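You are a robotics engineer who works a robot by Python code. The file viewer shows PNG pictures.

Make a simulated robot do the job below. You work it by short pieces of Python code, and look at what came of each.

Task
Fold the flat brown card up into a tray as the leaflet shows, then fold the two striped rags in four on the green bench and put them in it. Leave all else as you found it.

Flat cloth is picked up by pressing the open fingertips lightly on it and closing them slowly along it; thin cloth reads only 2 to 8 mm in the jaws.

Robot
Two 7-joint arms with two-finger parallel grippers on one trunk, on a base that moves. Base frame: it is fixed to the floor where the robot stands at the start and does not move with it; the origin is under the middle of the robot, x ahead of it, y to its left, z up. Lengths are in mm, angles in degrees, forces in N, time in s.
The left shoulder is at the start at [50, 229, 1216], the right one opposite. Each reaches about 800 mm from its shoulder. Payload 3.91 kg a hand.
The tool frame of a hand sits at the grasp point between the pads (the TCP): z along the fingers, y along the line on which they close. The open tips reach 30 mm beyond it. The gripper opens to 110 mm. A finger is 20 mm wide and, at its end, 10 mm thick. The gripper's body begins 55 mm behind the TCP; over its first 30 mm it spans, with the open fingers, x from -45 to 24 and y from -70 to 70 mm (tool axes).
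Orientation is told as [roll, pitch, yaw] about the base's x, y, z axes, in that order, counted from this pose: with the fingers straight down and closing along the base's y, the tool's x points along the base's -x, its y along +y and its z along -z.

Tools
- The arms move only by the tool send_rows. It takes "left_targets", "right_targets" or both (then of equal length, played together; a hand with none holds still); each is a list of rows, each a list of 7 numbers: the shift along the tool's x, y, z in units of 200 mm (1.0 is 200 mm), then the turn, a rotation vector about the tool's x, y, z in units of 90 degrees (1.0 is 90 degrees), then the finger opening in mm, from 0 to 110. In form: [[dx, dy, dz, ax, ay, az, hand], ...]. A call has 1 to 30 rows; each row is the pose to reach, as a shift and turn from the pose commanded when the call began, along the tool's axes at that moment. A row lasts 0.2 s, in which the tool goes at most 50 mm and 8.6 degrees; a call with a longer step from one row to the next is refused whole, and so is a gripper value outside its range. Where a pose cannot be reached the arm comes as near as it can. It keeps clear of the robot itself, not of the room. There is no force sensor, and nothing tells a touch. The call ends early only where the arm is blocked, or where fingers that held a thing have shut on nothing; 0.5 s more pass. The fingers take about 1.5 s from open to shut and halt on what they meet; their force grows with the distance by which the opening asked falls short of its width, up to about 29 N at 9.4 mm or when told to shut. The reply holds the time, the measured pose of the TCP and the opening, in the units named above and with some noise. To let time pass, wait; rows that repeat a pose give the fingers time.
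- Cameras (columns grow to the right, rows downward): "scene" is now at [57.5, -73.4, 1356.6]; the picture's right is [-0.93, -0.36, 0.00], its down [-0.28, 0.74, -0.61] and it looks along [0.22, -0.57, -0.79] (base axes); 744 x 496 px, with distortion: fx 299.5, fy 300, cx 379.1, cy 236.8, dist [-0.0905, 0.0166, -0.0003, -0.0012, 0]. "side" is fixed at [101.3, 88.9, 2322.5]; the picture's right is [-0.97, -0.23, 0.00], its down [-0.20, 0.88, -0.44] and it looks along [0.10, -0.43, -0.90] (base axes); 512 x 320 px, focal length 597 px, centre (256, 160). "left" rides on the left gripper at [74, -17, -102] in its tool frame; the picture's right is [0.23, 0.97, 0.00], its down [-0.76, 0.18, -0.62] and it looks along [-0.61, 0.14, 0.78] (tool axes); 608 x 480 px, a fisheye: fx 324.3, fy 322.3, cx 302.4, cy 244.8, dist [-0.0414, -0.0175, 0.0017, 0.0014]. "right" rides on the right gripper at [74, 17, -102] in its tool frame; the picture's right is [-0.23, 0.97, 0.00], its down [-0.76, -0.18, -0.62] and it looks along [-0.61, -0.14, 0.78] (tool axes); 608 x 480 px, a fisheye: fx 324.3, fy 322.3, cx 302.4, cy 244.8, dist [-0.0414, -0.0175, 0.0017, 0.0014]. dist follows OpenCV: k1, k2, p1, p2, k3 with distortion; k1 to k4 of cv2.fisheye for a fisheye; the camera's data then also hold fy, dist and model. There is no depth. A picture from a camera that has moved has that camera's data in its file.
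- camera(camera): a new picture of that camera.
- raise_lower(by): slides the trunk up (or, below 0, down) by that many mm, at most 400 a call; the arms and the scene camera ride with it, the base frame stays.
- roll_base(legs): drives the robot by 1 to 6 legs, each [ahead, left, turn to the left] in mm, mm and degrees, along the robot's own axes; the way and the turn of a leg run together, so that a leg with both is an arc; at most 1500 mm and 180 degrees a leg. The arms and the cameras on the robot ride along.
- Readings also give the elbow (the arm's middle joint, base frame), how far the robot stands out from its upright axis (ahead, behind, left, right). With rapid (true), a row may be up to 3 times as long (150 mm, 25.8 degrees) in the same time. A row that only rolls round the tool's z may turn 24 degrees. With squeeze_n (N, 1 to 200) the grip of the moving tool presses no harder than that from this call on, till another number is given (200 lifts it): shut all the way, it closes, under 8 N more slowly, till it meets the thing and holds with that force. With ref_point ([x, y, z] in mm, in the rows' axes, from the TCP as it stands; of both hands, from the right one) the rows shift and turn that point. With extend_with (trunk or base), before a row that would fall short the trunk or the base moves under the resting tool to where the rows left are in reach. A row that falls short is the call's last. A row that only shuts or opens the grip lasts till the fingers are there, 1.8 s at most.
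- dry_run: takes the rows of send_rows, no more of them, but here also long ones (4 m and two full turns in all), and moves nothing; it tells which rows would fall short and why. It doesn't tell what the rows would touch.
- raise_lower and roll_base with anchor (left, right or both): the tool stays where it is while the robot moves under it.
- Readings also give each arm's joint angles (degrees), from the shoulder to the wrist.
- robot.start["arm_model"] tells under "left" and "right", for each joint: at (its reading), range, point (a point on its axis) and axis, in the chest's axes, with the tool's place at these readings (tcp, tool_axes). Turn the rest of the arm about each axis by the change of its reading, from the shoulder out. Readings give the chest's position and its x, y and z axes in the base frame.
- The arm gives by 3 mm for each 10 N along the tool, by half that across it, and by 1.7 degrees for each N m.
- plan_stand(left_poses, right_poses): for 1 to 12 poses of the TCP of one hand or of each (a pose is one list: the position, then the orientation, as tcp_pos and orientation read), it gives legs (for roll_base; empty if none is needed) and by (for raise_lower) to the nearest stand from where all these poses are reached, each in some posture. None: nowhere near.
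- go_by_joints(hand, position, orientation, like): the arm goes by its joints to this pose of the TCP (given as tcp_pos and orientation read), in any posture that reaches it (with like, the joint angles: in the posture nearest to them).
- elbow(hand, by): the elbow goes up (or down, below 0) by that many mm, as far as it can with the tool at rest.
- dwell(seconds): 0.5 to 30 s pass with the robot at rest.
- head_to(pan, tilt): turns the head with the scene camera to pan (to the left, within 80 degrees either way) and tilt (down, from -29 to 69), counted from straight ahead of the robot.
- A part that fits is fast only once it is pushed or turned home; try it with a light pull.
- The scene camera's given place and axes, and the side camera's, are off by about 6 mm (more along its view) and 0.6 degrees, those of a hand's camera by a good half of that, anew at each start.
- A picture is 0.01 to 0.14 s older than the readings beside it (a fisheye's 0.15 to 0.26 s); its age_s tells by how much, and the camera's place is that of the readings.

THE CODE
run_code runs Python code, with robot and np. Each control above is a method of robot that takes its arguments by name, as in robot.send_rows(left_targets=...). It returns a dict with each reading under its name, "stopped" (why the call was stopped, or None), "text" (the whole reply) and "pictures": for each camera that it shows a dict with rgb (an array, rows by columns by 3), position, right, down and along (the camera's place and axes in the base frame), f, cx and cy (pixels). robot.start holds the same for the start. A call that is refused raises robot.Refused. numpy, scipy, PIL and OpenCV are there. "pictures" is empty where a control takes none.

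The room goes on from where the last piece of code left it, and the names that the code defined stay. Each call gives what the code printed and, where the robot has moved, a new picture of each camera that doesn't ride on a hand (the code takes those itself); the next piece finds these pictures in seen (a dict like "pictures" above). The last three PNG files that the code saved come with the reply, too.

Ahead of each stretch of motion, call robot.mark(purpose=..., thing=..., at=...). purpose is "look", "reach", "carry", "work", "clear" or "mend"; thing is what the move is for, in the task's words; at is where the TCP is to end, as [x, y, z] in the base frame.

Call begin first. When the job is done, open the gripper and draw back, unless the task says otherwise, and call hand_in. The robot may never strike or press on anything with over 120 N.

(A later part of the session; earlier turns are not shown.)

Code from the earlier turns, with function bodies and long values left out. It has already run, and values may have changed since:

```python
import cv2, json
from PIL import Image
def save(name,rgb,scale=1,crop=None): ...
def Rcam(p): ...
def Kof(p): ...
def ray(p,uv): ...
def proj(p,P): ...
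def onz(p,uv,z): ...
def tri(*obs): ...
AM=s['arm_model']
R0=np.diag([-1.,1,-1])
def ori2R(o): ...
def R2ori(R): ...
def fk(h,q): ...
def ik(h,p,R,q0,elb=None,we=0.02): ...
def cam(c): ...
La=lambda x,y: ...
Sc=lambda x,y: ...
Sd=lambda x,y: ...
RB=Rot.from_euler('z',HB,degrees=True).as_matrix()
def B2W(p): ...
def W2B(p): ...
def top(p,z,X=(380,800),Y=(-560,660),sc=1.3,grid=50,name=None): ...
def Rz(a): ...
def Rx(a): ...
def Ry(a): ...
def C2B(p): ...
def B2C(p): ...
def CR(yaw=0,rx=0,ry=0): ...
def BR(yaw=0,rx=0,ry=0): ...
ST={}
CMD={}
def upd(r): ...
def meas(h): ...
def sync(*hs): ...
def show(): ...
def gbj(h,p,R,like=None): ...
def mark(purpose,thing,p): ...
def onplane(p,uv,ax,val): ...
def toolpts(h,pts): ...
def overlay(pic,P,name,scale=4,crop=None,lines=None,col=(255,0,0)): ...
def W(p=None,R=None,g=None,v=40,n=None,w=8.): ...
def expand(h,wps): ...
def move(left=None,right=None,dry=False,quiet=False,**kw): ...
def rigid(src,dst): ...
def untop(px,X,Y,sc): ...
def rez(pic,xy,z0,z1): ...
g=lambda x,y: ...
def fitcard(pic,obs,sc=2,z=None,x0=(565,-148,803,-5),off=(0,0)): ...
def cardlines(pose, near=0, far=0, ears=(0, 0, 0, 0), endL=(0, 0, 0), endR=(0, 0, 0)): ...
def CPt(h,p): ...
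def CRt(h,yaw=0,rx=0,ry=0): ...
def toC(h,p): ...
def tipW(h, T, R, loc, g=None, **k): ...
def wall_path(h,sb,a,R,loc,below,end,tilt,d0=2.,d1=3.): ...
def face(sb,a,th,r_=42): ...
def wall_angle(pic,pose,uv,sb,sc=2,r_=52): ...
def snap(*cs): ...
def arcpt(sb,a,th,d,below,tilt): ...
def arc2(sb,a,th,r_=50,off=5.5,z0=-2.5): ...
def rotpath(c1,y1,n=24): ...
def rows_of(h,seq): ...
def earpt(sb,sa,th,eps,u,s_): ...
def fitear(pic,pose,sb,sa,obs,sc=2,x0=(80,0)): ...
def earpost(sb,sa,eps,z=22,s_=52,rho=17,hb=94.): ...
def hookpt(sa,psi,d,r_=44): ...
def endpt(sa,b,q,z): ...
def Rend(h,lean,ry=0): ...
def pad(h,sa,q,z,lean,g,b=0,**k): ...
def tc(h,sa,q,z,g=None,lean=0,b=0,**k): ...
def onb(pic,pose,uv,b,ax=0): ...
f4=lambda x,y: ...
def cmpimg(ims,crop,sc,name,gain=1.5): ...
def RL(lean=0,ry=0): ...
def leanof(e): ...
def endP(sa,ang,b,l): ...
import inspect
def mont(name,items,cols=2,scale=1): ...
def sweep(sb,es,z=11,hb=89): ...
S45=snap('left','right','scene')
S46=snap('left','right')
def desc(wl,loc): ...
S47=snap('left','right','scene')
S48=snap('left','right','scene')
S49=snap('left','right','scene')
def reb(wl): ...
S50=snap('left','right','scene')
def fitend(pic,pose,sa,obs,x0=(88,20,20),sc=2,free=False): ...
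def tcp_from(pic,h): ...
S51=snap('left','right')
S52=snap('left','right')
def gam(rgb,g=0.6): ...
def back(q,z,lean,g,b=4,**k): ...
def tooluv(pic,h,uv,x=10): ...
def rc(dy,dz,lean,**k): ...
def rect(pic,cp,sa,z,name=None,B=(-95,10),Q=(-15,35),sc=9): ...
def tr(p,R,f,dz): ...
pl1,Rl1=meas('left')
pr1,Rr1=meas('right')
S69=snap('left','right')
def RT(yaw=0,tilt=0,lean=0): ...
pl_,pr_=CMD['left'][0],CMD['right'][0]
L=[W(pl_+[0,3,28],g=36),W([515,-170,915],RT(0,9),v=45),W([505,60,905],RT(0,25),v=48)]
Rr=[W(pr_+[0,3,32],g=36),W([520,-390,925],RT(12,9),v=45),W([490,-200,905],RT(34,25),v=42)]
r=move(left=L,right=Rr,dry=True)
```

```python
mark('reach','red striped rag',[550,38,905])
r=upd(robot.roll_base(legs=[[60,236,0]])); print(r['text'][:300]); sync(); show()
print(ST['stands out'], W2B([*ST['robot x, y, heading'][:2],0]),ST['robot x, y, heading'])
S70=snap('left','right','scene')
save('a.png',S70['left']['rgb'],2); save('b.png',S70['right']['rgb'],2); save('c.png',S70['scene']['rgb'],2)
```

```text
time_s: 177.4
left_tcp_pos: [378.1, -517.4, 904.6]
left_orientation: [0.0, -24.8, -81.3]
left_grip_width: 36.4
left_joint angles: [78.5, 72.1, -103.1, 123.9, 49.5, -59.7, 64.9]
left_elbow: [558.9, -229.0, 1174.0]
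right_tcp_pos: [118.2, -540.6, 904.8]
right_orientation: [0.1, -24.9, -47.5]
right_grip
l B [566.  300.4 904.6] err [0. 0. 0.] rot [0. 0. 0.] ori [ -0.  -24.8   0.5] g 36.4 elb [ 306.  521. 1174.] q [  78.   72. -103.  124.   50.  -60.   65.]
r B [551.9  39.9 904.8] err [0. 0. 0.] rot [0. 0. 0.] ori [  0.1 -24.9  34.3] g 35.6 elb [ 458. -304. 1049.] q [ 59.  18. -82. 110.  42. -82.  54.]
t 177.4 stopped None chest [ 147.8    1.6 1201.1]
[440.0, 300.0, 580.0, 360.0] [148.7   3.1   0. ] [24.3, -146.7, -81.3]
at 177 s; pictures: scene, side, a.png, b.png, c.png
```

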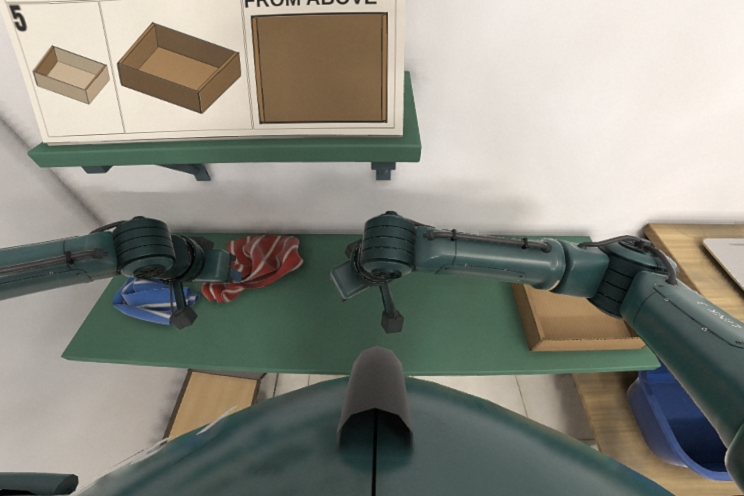

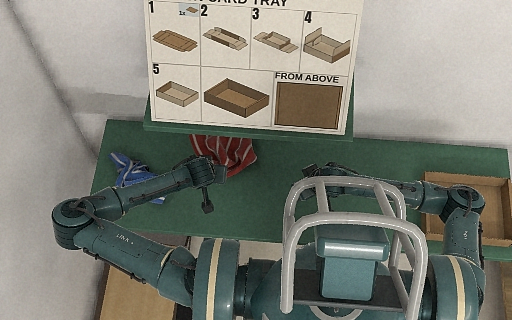

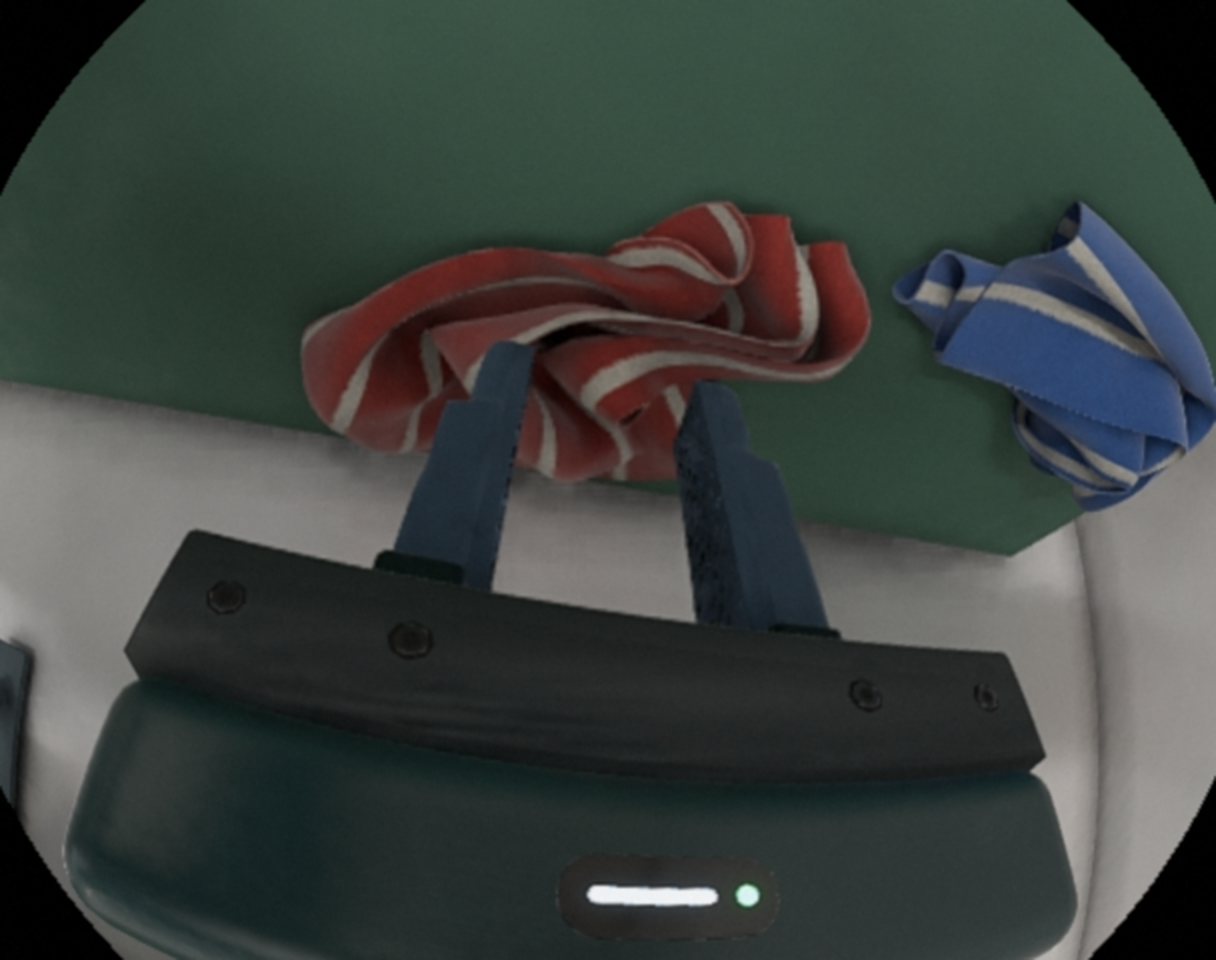

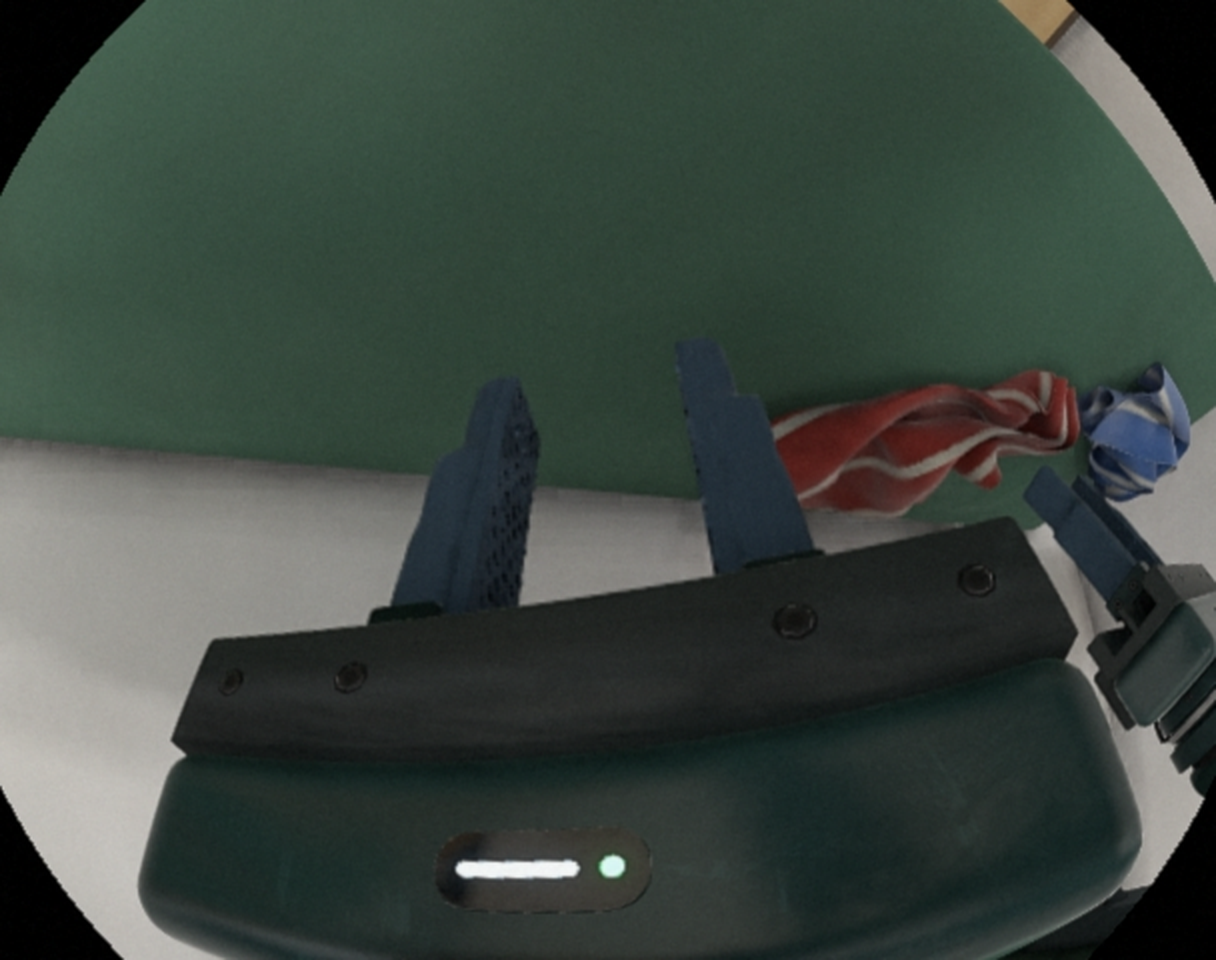

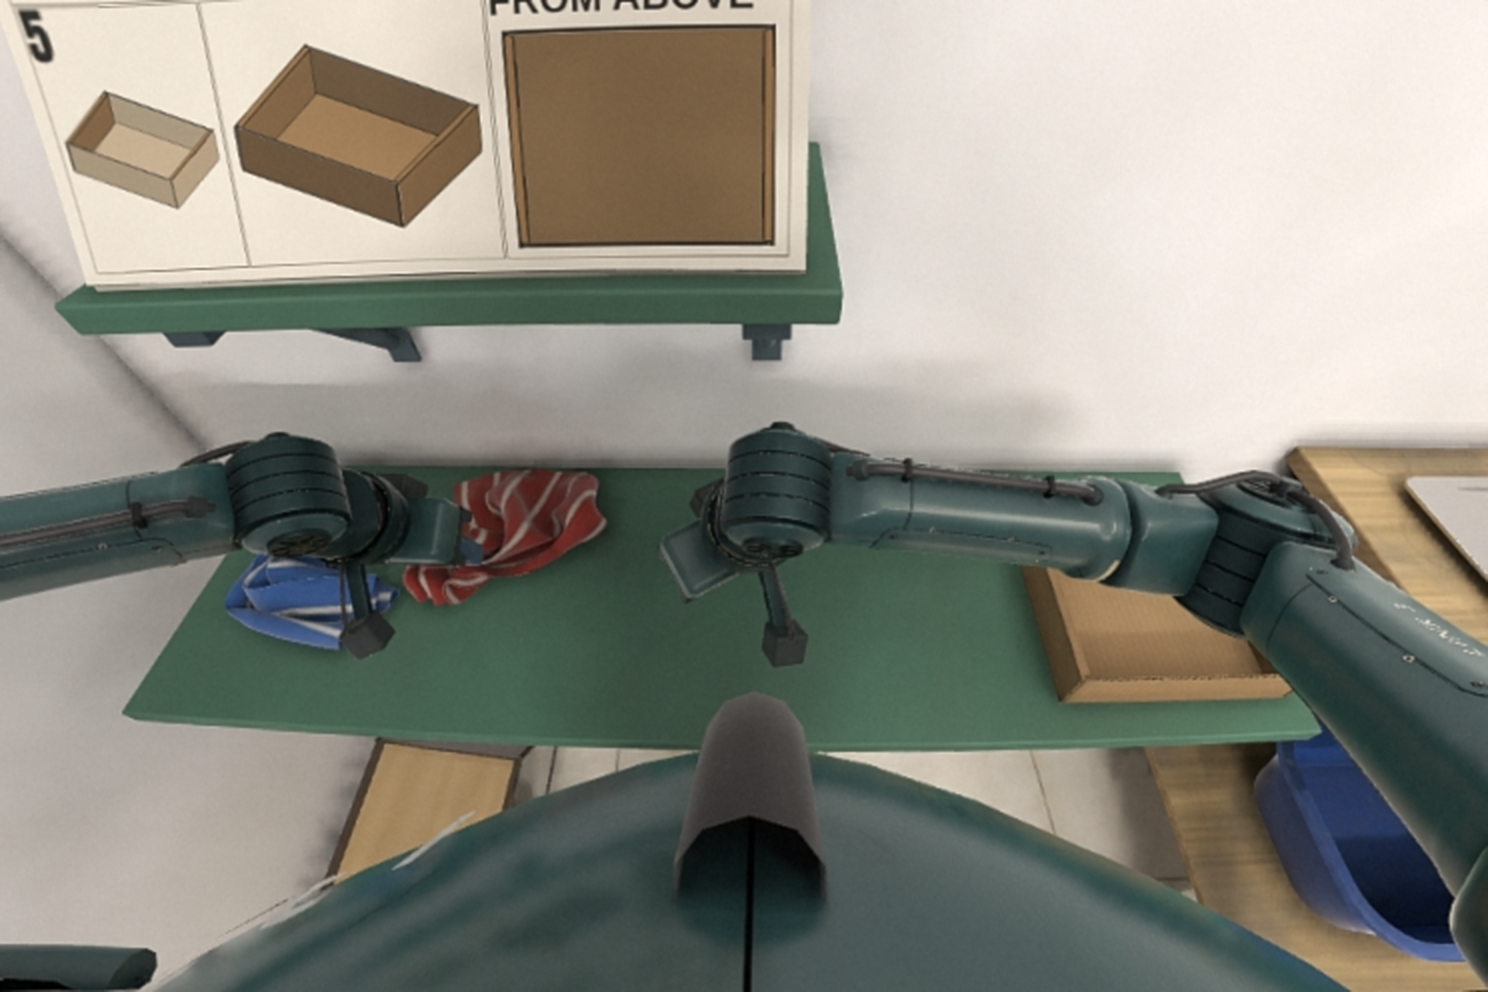

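```python
def virt(pic,target,fov=50,size=(1300,1000),g=0.7,name=None):
    o=W2B(pic['position']); d=np.array(target,float)-o; d/=np.linalg.norm(d)
    r_=np.cross(d,[0,0,1.]) if abs(d[2])<0.93 else np.cross(d,[1.,0,0]); r_/=np.linalg.norm(r_); dn=np.cross(d,r_)
    f=size[0]/2/np.tan(np.radians(fov/2)); U,V=np.meshgrid(np.arange(size[0])-size[0]/2,np.arange(size[1])-size[1]/2)
    D=d+U.reshape(-1,1)/f*r_+V.reshape(-1,1)/f*dn
    uv=proj(pic,B2W(o+200*D)).astype(np.float32).reshape(size[1],size[0],2)
    im=cv2.remap(gam(pic['rgb'],g),uv[...,0],uv[...,1],cv2.INTER_CUBIC)
    vp=dict(rgb=im,position=B2W(o),right=RB@r_,down=RB@dn,along=RB@d,f=f,cx=size[0]/2,cy=size[1]/2)
    if name: Image.fromarray(im).save(name)
    return vp
V1=virt(S70['left'],[640,275,815],62,(1400,900),name='a.png')
V2=virt(S70['left'],[560,470,815],42,(1300,1000),name='b.png')
V3=virt(S70['scene'],[660,260,815],22,(1300,900),name='c.png')
```

```text
at 177 s; pictures: a.png, b.png, c.png
```

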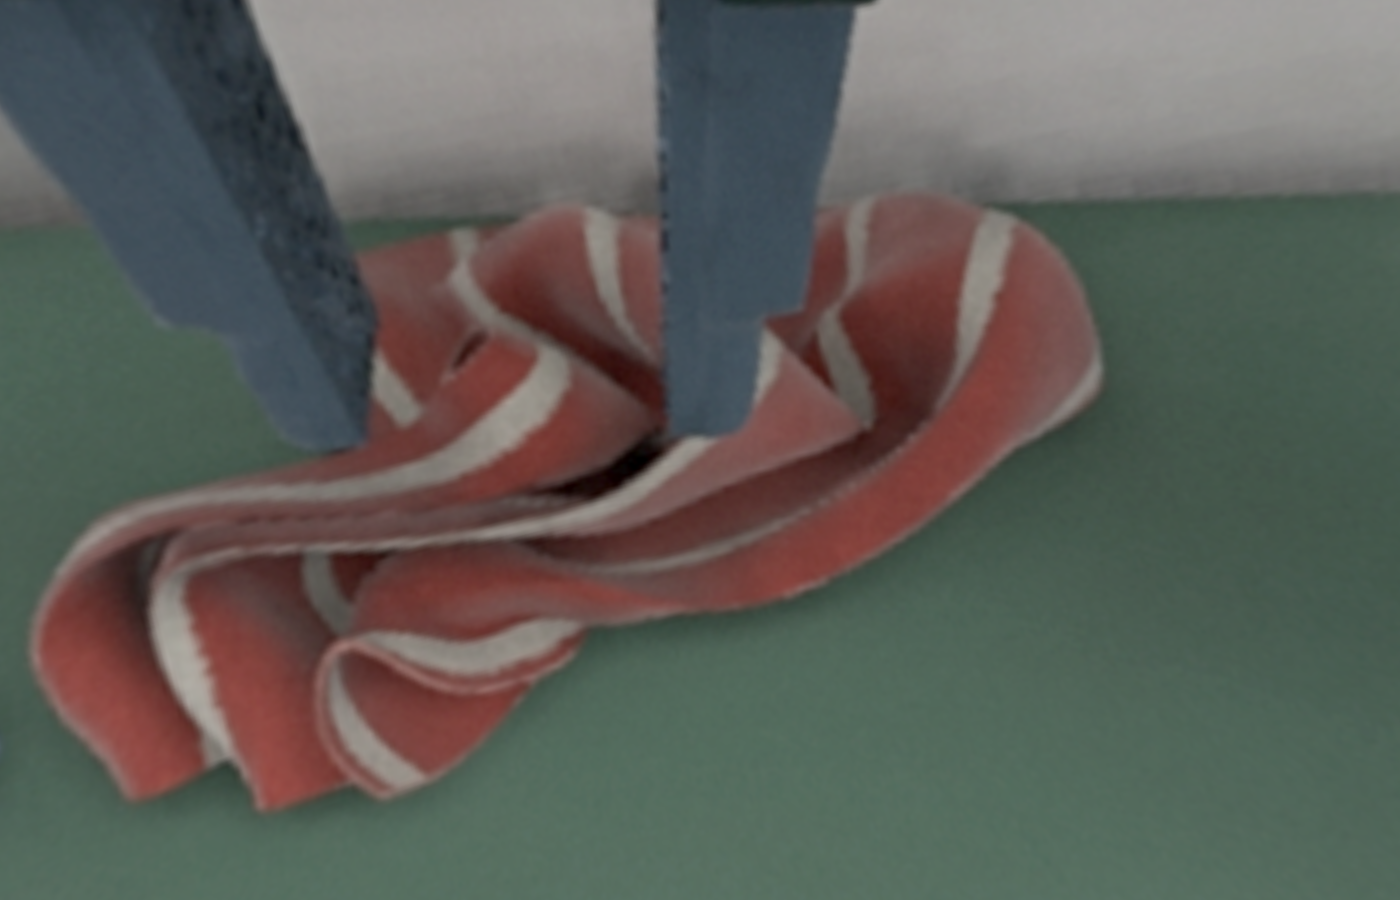

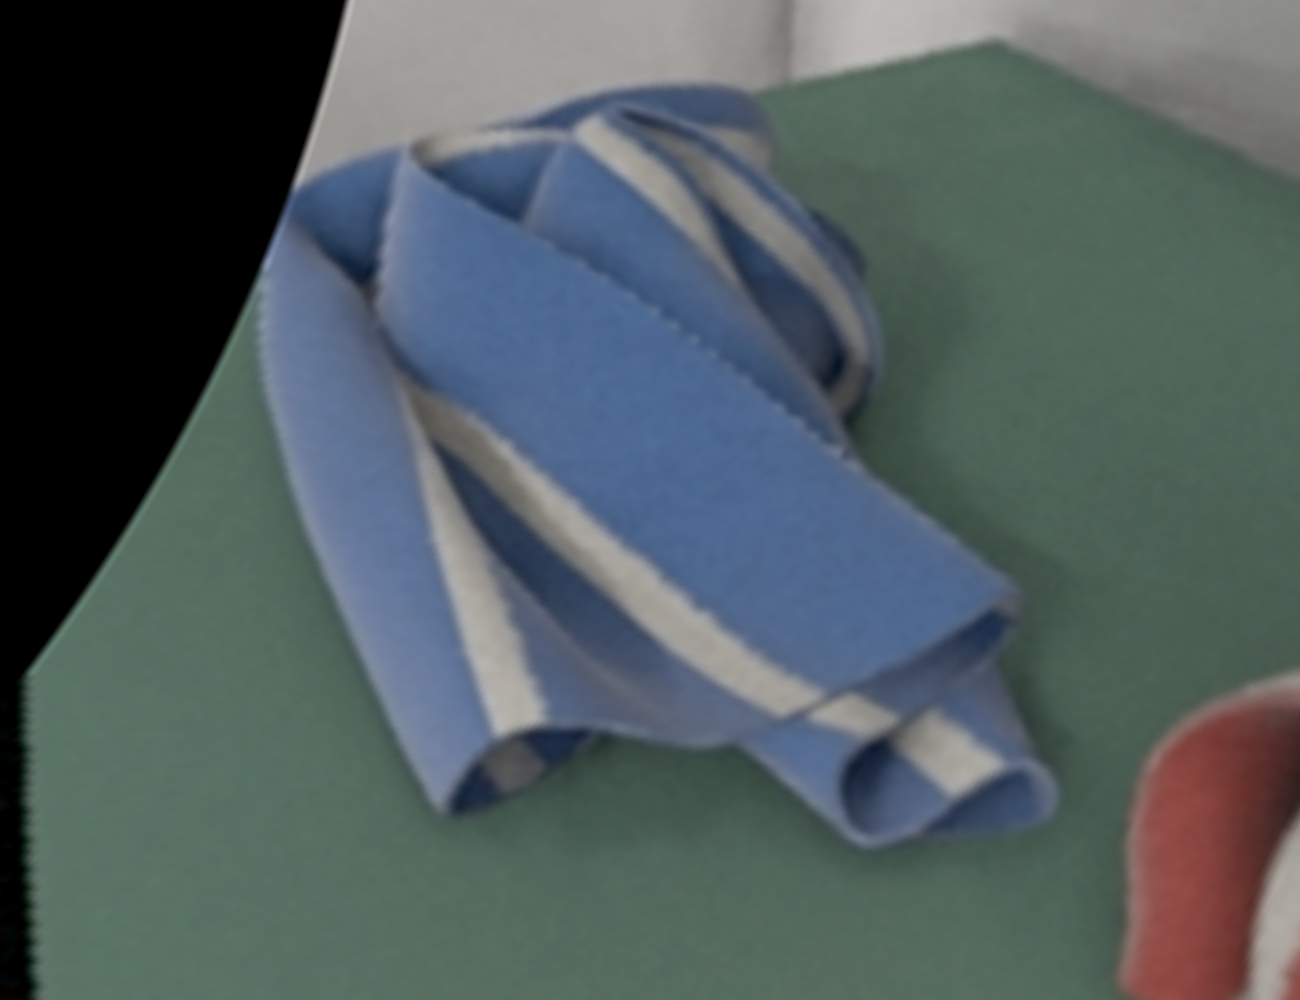

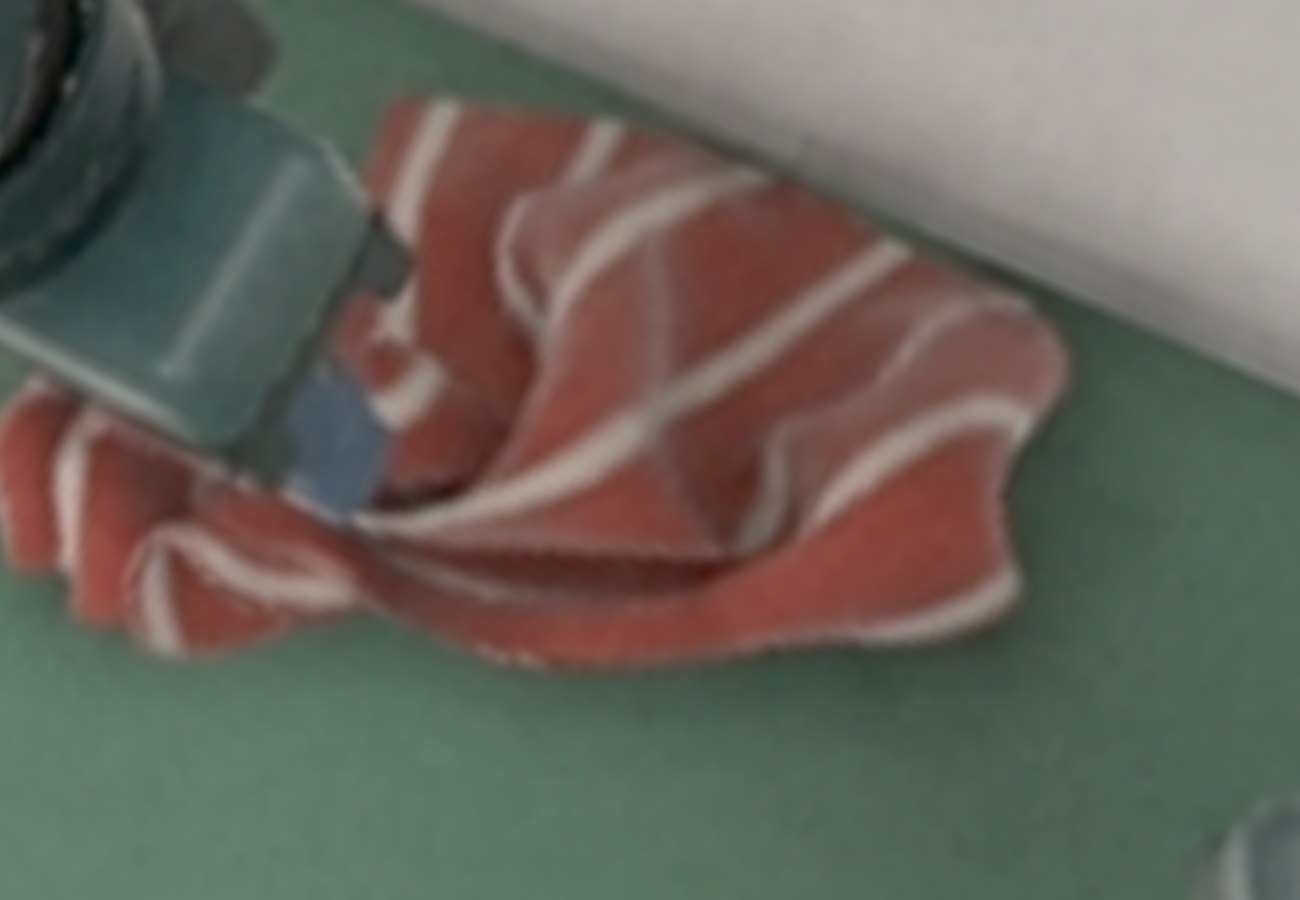

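```python
ims=[virt(S['left'],[660,220,815],26,(800,500))['rgb'] for S in (S47,S49,S50,S51,S52,S45)]
mont('a.png',ims,2)
ims=[virt(S[k],[660,220,815],f,(800,500))['rgb'] for S,k,f in ((S70,'right',40),(S70,'left',40),(S48,'scene',14),(S70,'side',7))]
mont('b.png',ims,2)
```

```text
Traceback (most recent call last):
  File "code117", line 4, in <module>
    ims=[virt(S[k],[660,220,815],f,(800,500))['rgb'] for S,k,f in ((S70,'right',40),(S70,'left',40),(S48,'scene',14),(S70,'side',7))]
              ~^^^
KeyError: 'side'
at 177 s; pictures: a.png
```

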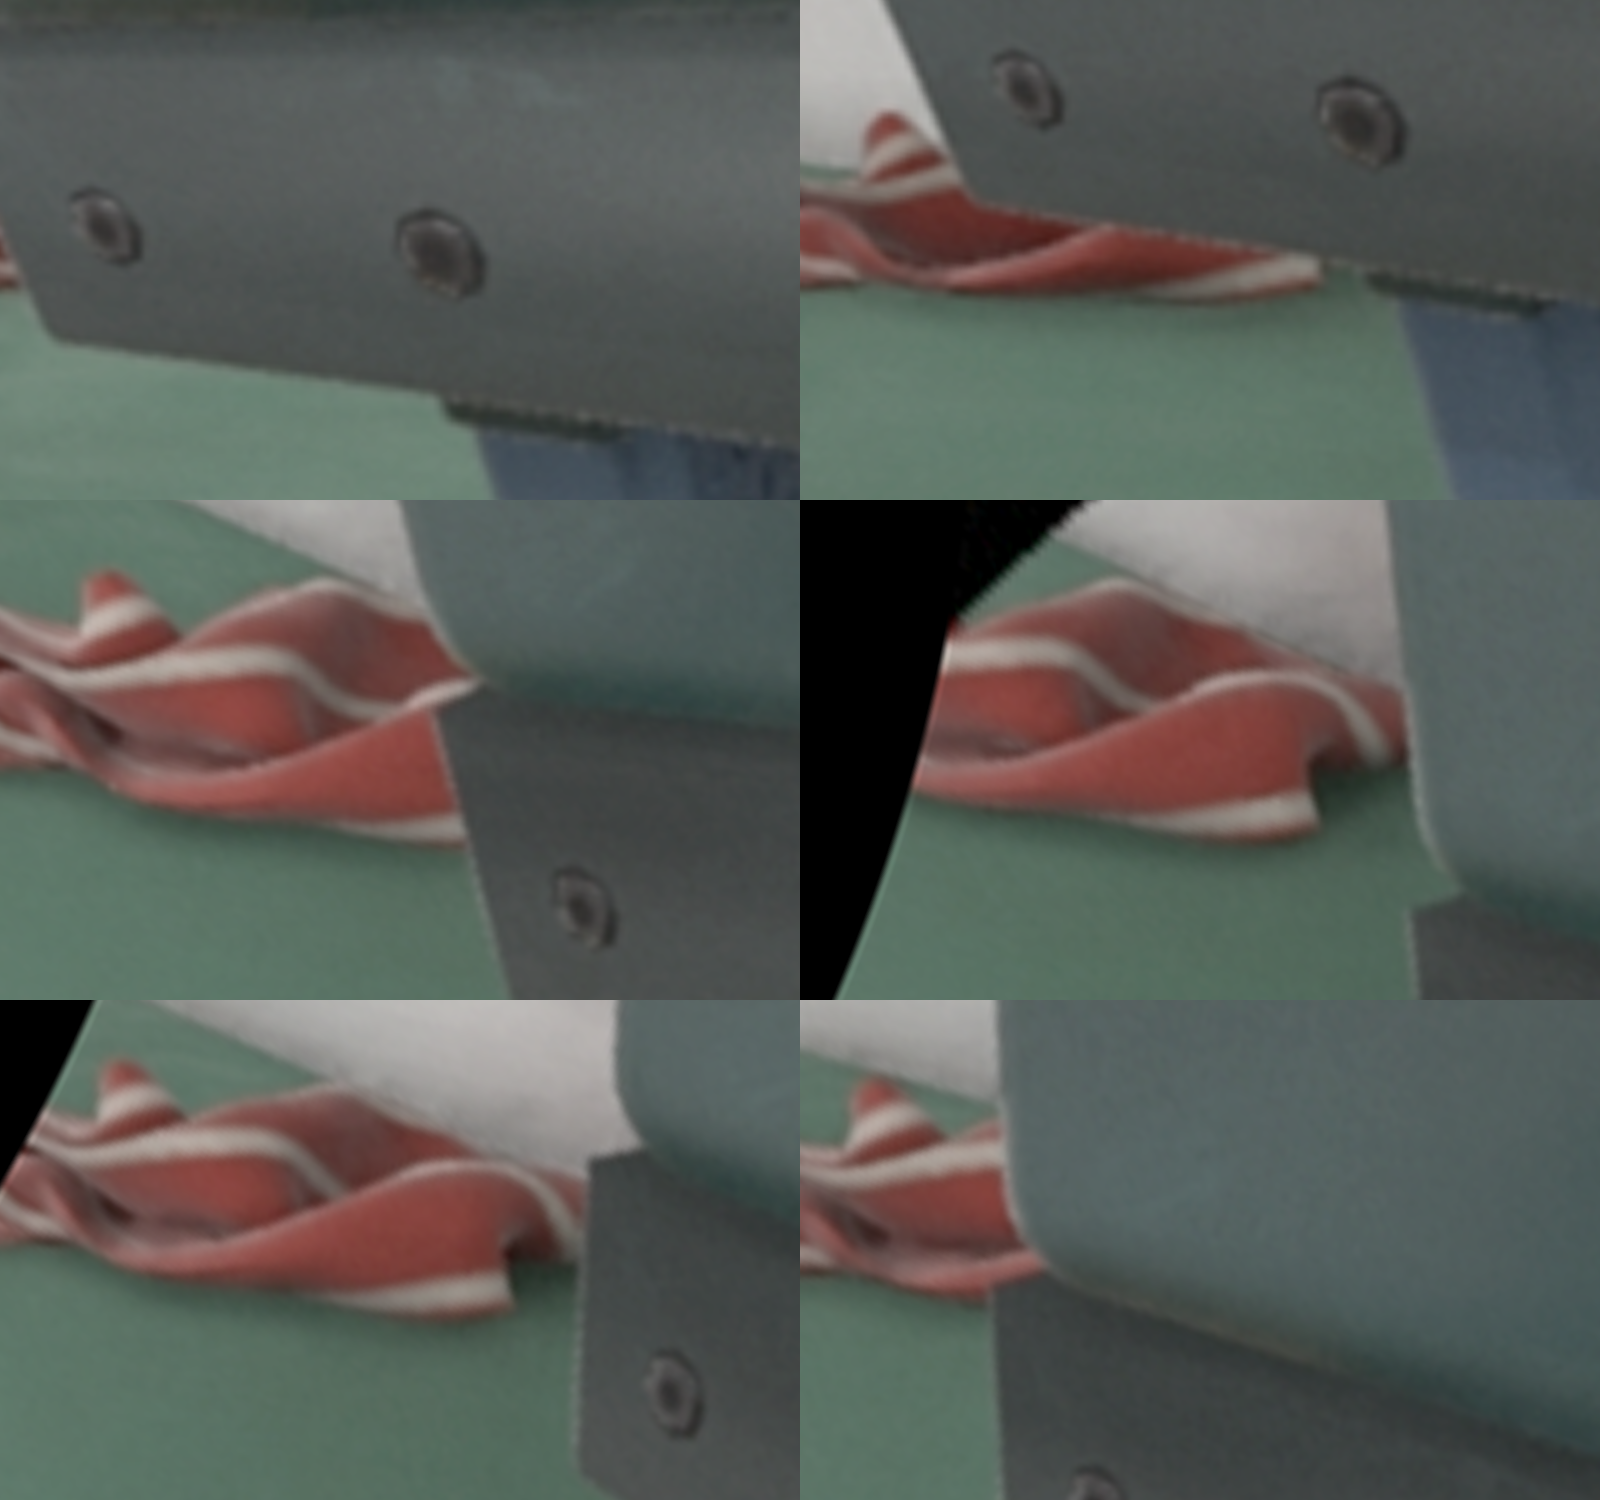

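```python
def on(vp,uv,z=803): return W2B(onz(vp,uv,z)).round(1)
print('A',on(V3,(392,97),805),'stripe1 end',on(V3,(447,103),805),'stripe1',on(V3,(402,225),805),'stripe2 end',on(V3,(608,122),805))
print('B',on(V3,(1017,598),805),on(V1,(1102,385),807),'side edge',on(V3,(900,642),805),on(V1,(1020,445),807),'far edge',on(V3,(1000,480),822))
vb=virt(S51['left'],[660,220,815],26,(800,500)); print(on(vb,(519,328),807))
RA=RT(12,28); RBb=RT(38,28)
LOW=np.array([10,0,30.])
def at(p,R,loc=LOW,g=None,**k): return W(np.array(p,float)-R@np.array(loc,float),R,g,**k)
L=[at([640,335,885],RT(8,27),g=42,v=40),at([690,352,848],RA,v=35),W(n=1)]
Rr=[at([615,125,875],RT(37,27),g=42,v=42),at([648,175,848],RBb,v=35),W(n=1)]
move(left=L,right=Rr,dry=True)
```

```text
A [729.6 378.6 805. ] stripe1 end [735.  366.2 805. ] stripe1 [695.1 351.  805. ] stripe2 end [750.3 330.1 805. ]
B [674.2 177.7 805. ] [670.1 181.  807. ] side edge [650.7 192.5 805. ] [649.1 205.4 807. ] far edge [687.3 190.5 822. ]
[667.4 178.4 807. ]
6 rows; every row is in reach
at 177 s; pictures: scene, side
```

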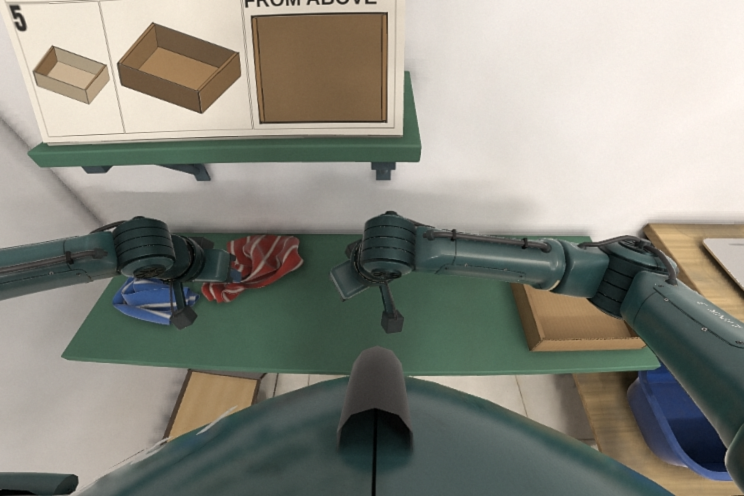

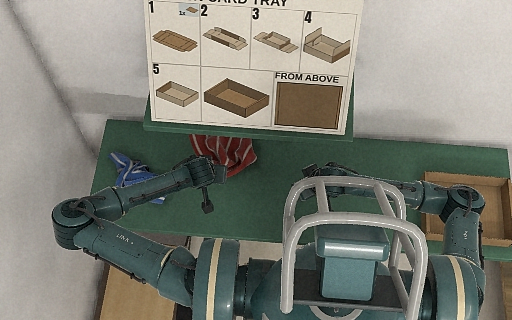

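```python
L=[at([640,335,870],RT(8,27),g=42,v=40),at([695,356,843],RA,v=35),W(n=1)]
Rr=[at([615,125,868],RT(37,27),g=42,v=42),at([648,178,843],RBb,v=35),W(n=1)]
mark('reach','red striped rag: two corners',Rr[-2]['p'])
move(left=L,right=Rr)
S71=snap('left','right')
Va=virt(S71['left'],[715,350,805],50,(1200,900),name='a.png'); Vb=virt(S71['right'],[670,195,805],50,(1200,900),name='b.png')
```

```text
l B [688.5 354.8 875. ] err [-1.3 -0.1  0.8] rot [ 0.2 -0.1 -0. ] ori [  0.2 -28.1  11.9] g 42.4 elb [ 367.  486. 1157.] q [  77.   59. -101.   94.   54.  -52.   62.]
r B [642.7 174.1 874.2] err [-1.2 -0.7  0. ] rot [0.1 0.1 0.1] ori [  0.1 -28.   38.1] g 41.6 elb [ 466. -162. 1056.] q [ 61.  -8. -81.  66.  42. -66.  38.]
t 179.6 stopped None chest [ 147.7    1.1 1200.6]
at 180 s; pictures: scene, side, a.png, b.png
```

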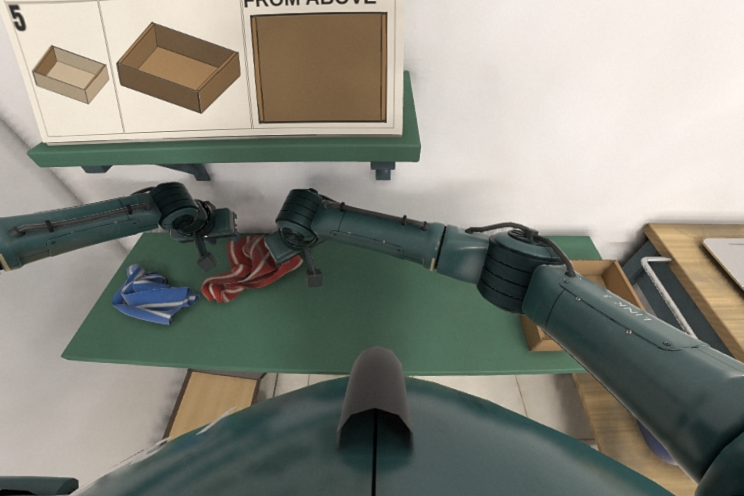

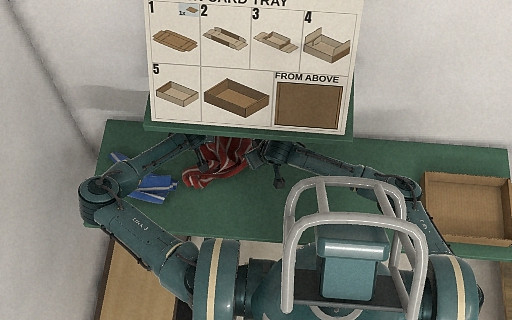

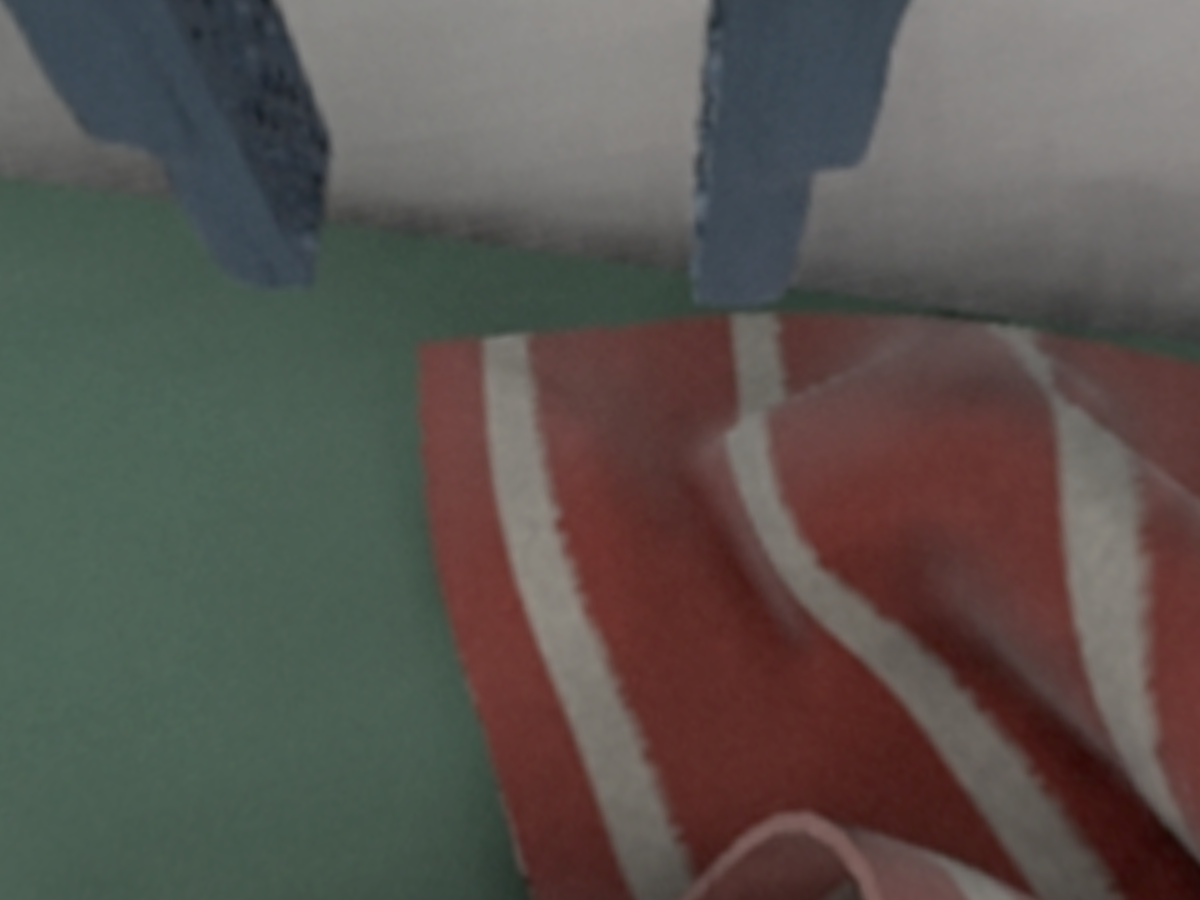

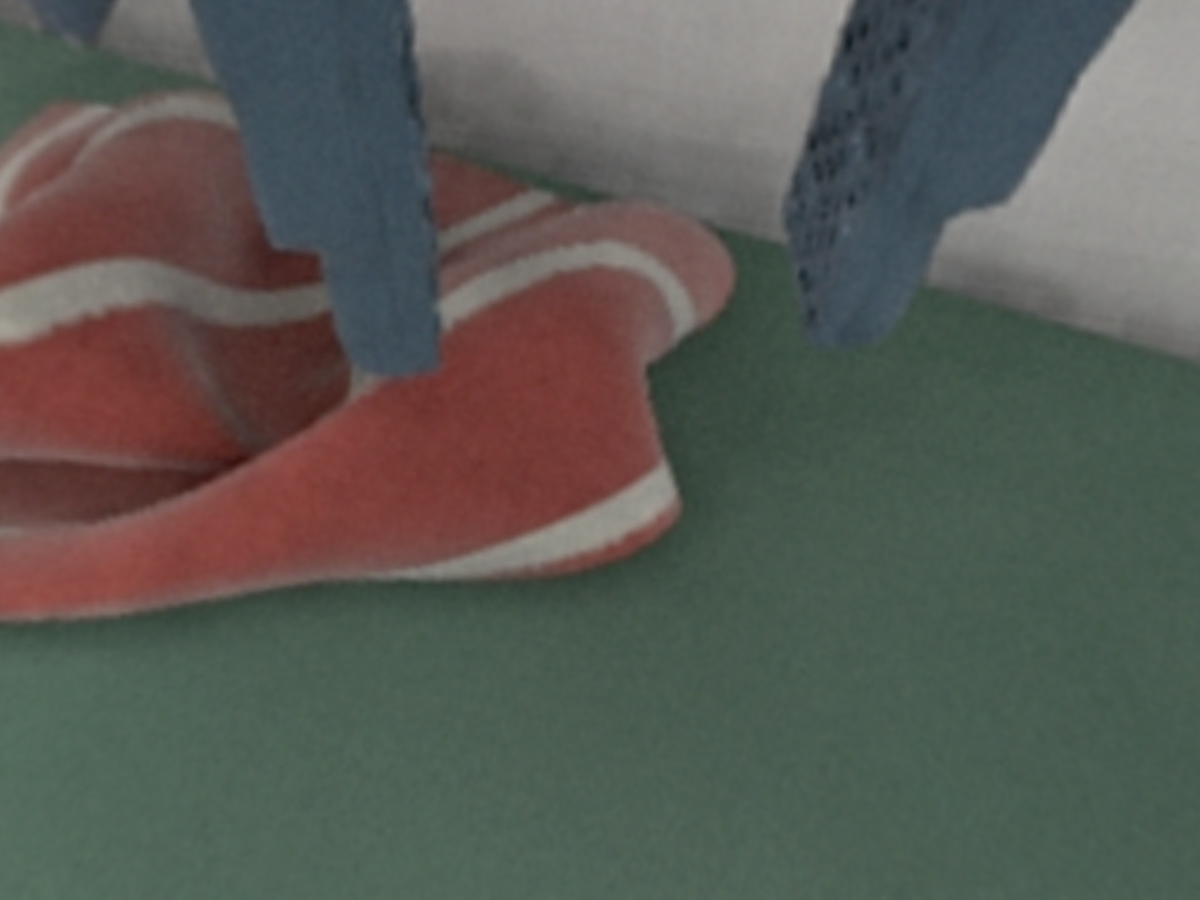

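```python
print('A',on(Va,(420,347),806),'far edge',on(Va,(755,315),806),'side',on(Va,(440,600),808),on(Va,(525,880),808),'wall',on(Va,(100,187),804),on(Va,(1100,335),804))
for z in (797,801): print('B',on(Vb,(681,513),z+1),'side',on(Vb,(560,574),z),on(Vb,(300,582),z+3),'far edge',on(Vb,(648,370),z+15),'wall',on(Vb,(1100,335),z))
print(W2B(tri((Vb,(681,513)),(V3,(1017,598)),(V1,(1102,385)))[0]), W2B(tri((Vb,(685,335)),(V3,(1022,437)))[0]))
```

```text
A [729.7 383.6 806. ] far edge [752.2 334.  806. ] side [679.4 361.1 808. ] [645.8 339.  808. ] wall [762.1 461.  804. ] [764.4 279.3 804. ]
B [670.9 181.4 798. ] side [651.6 190.5 797. ] [629.1 218.8 800. ] far edge [682.9 194.3 812. ] wall [752.  140.4 797. ]
B [667.  179.4 802. ] side [648.3 188.3 801. ] [626.4 215.7 804. ] far edge [678.1 191.7 816. ] wall [745.7 139.7 801. ]
[672.5 179.3 802.9] [726.4 206.9 788.7]
at 180 s; pictures: none, as the robot has not moved
```

```python
RA=RT(18,28); RBb=RT(45,27)
pA=np.array([718,353.5,802.]); pB=np.array([659.5,202.5,795.5])
L=[at(pA+[-5,0,18],RA,g=34,v=40),at(pA,RA,v=10),W(n=1)]
Rr=[at(pB+[-4,-4,22],RBb,g=34,v=40),at(pB,RBb,v=12),W(n=1)]
r=move(left=L,right=Rr,dry=True)
if 'every row' in r['text']:
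    move(left=L,right=Rr)
    S72=snap('left','right')
    Va=virt(S72['left'],[715,350,805],50,(1200,900),name='a.png'); Vb=virt(S72['right'],[665,200,800],50,(1200,900),name='b.png')
```

```text
4 rows; every row is in reach
l B [711.5 350.9 838.1] err [-1.5 -1.   4.9] rot [ 0.1 -0.4  0.1] ori [ -0.  -28.4  18.1] g 34.3 elb [ 393.  461. 1134.] q [  72.   52. -100.   83.   52.  -51.   69.]
r B [655.4 198.6 830.4] err [-0.7 -0.5  3.6] rot [-0.1 -0.1  0.1] ori [ -0.2 -27.   45.2] g 33.8 elb [ 450. -119. 1053.] q [ 59. -17. -82.  47.  46. -56.  22.]
t 180.5 stopped None chest [ 146.2    0.3 1201.1]
at 181 s; pictures: scene, side, a.png, b.png
```

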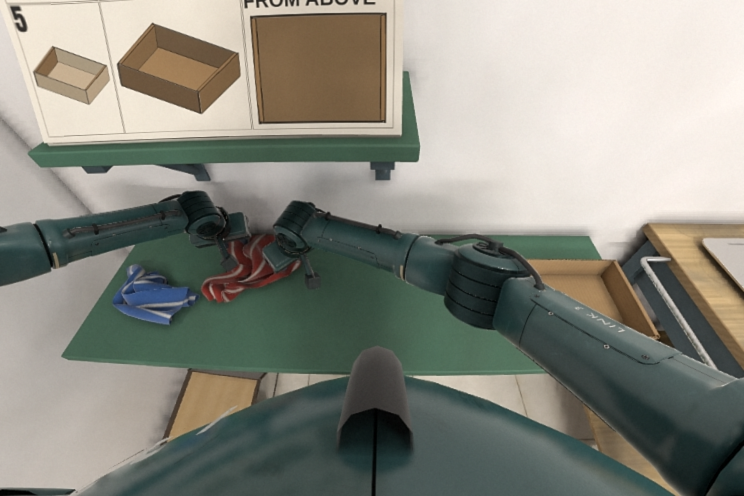

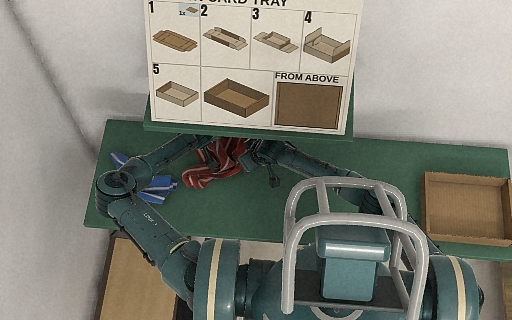

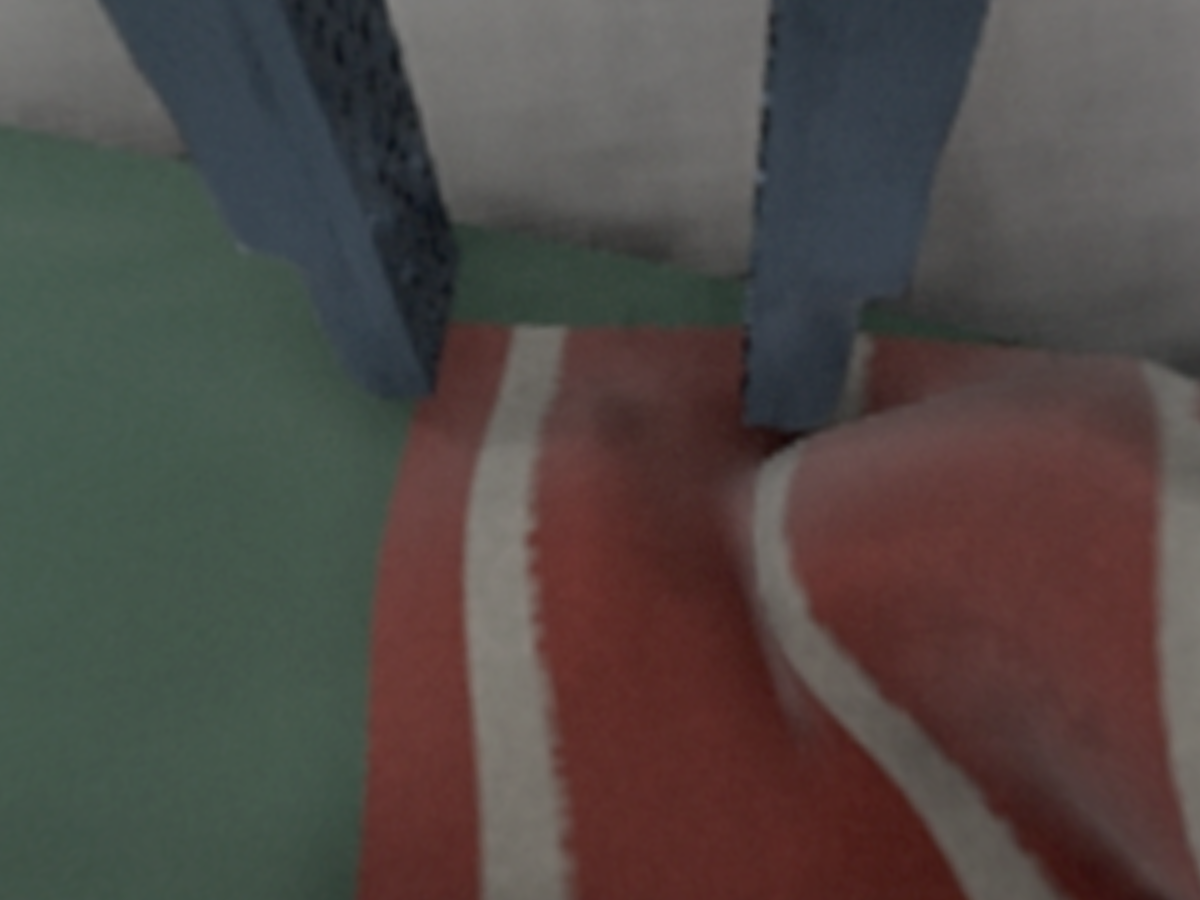

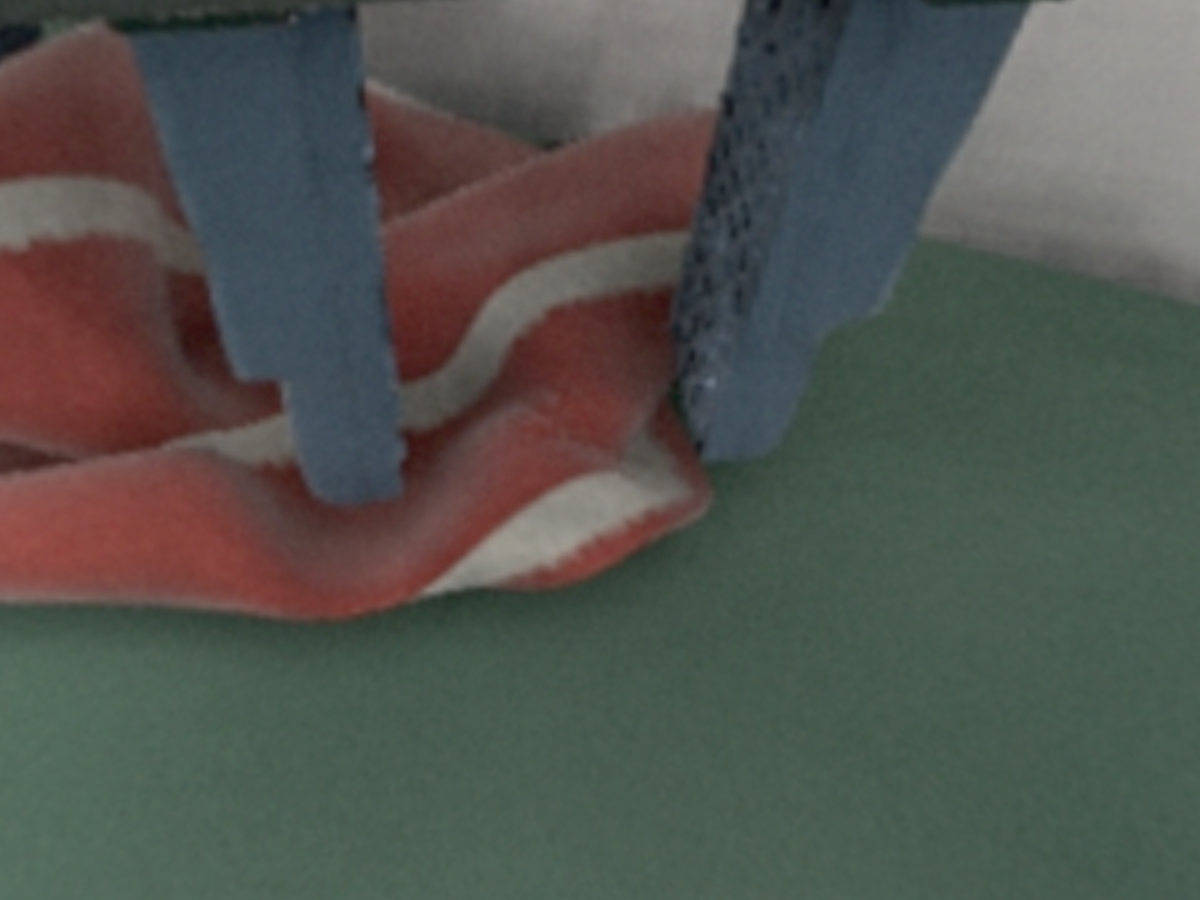

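```python
def closing(p,R,gs=(28,22,16,10,0),loc=LOW): return [at(p,R,loc,g) for g in gs]+[W(n=2)]
mark('work','red striped rag: pinch two corners',at(pB,RBb)['p'])
move(left=closing(pA+[0,0,2],RA),right=closing(pB+[0,0,1.5],RBb))
S73=snap('left','right')
Va=virt(S73['left'],[715,350,805],50,(1200,900),name='a.png'); Vb=virt(S73['right'],[665,200,800],50,(1200,900),name='b.png')
```

```text
l B [712.5 351.1 838.3] err [-0.5 -0.8  3.1] rot [-0.2 -0.1  0.2] ori [ -0.2 -28.   18.3] g 2.6 elb [ 394.  462. 1134.] q [  72.   51. -100.   83.   52.  -51.   68.]
r B [655.8 199.3 830.8] err [-0.3  0.1  2.5] rot [ 0.2 -0.3  0.3] ori [ -0.1 -27.4  45.3] g 4.4 elb [ 449. -120. 1052.] q [ 59. -16. -82.  47.  46. -56.  22.]
t 192.8 stopped None chest [ 146.9    0.8 1200.8]
at 193 s; pictures: scene, side, a.png, b.png
```

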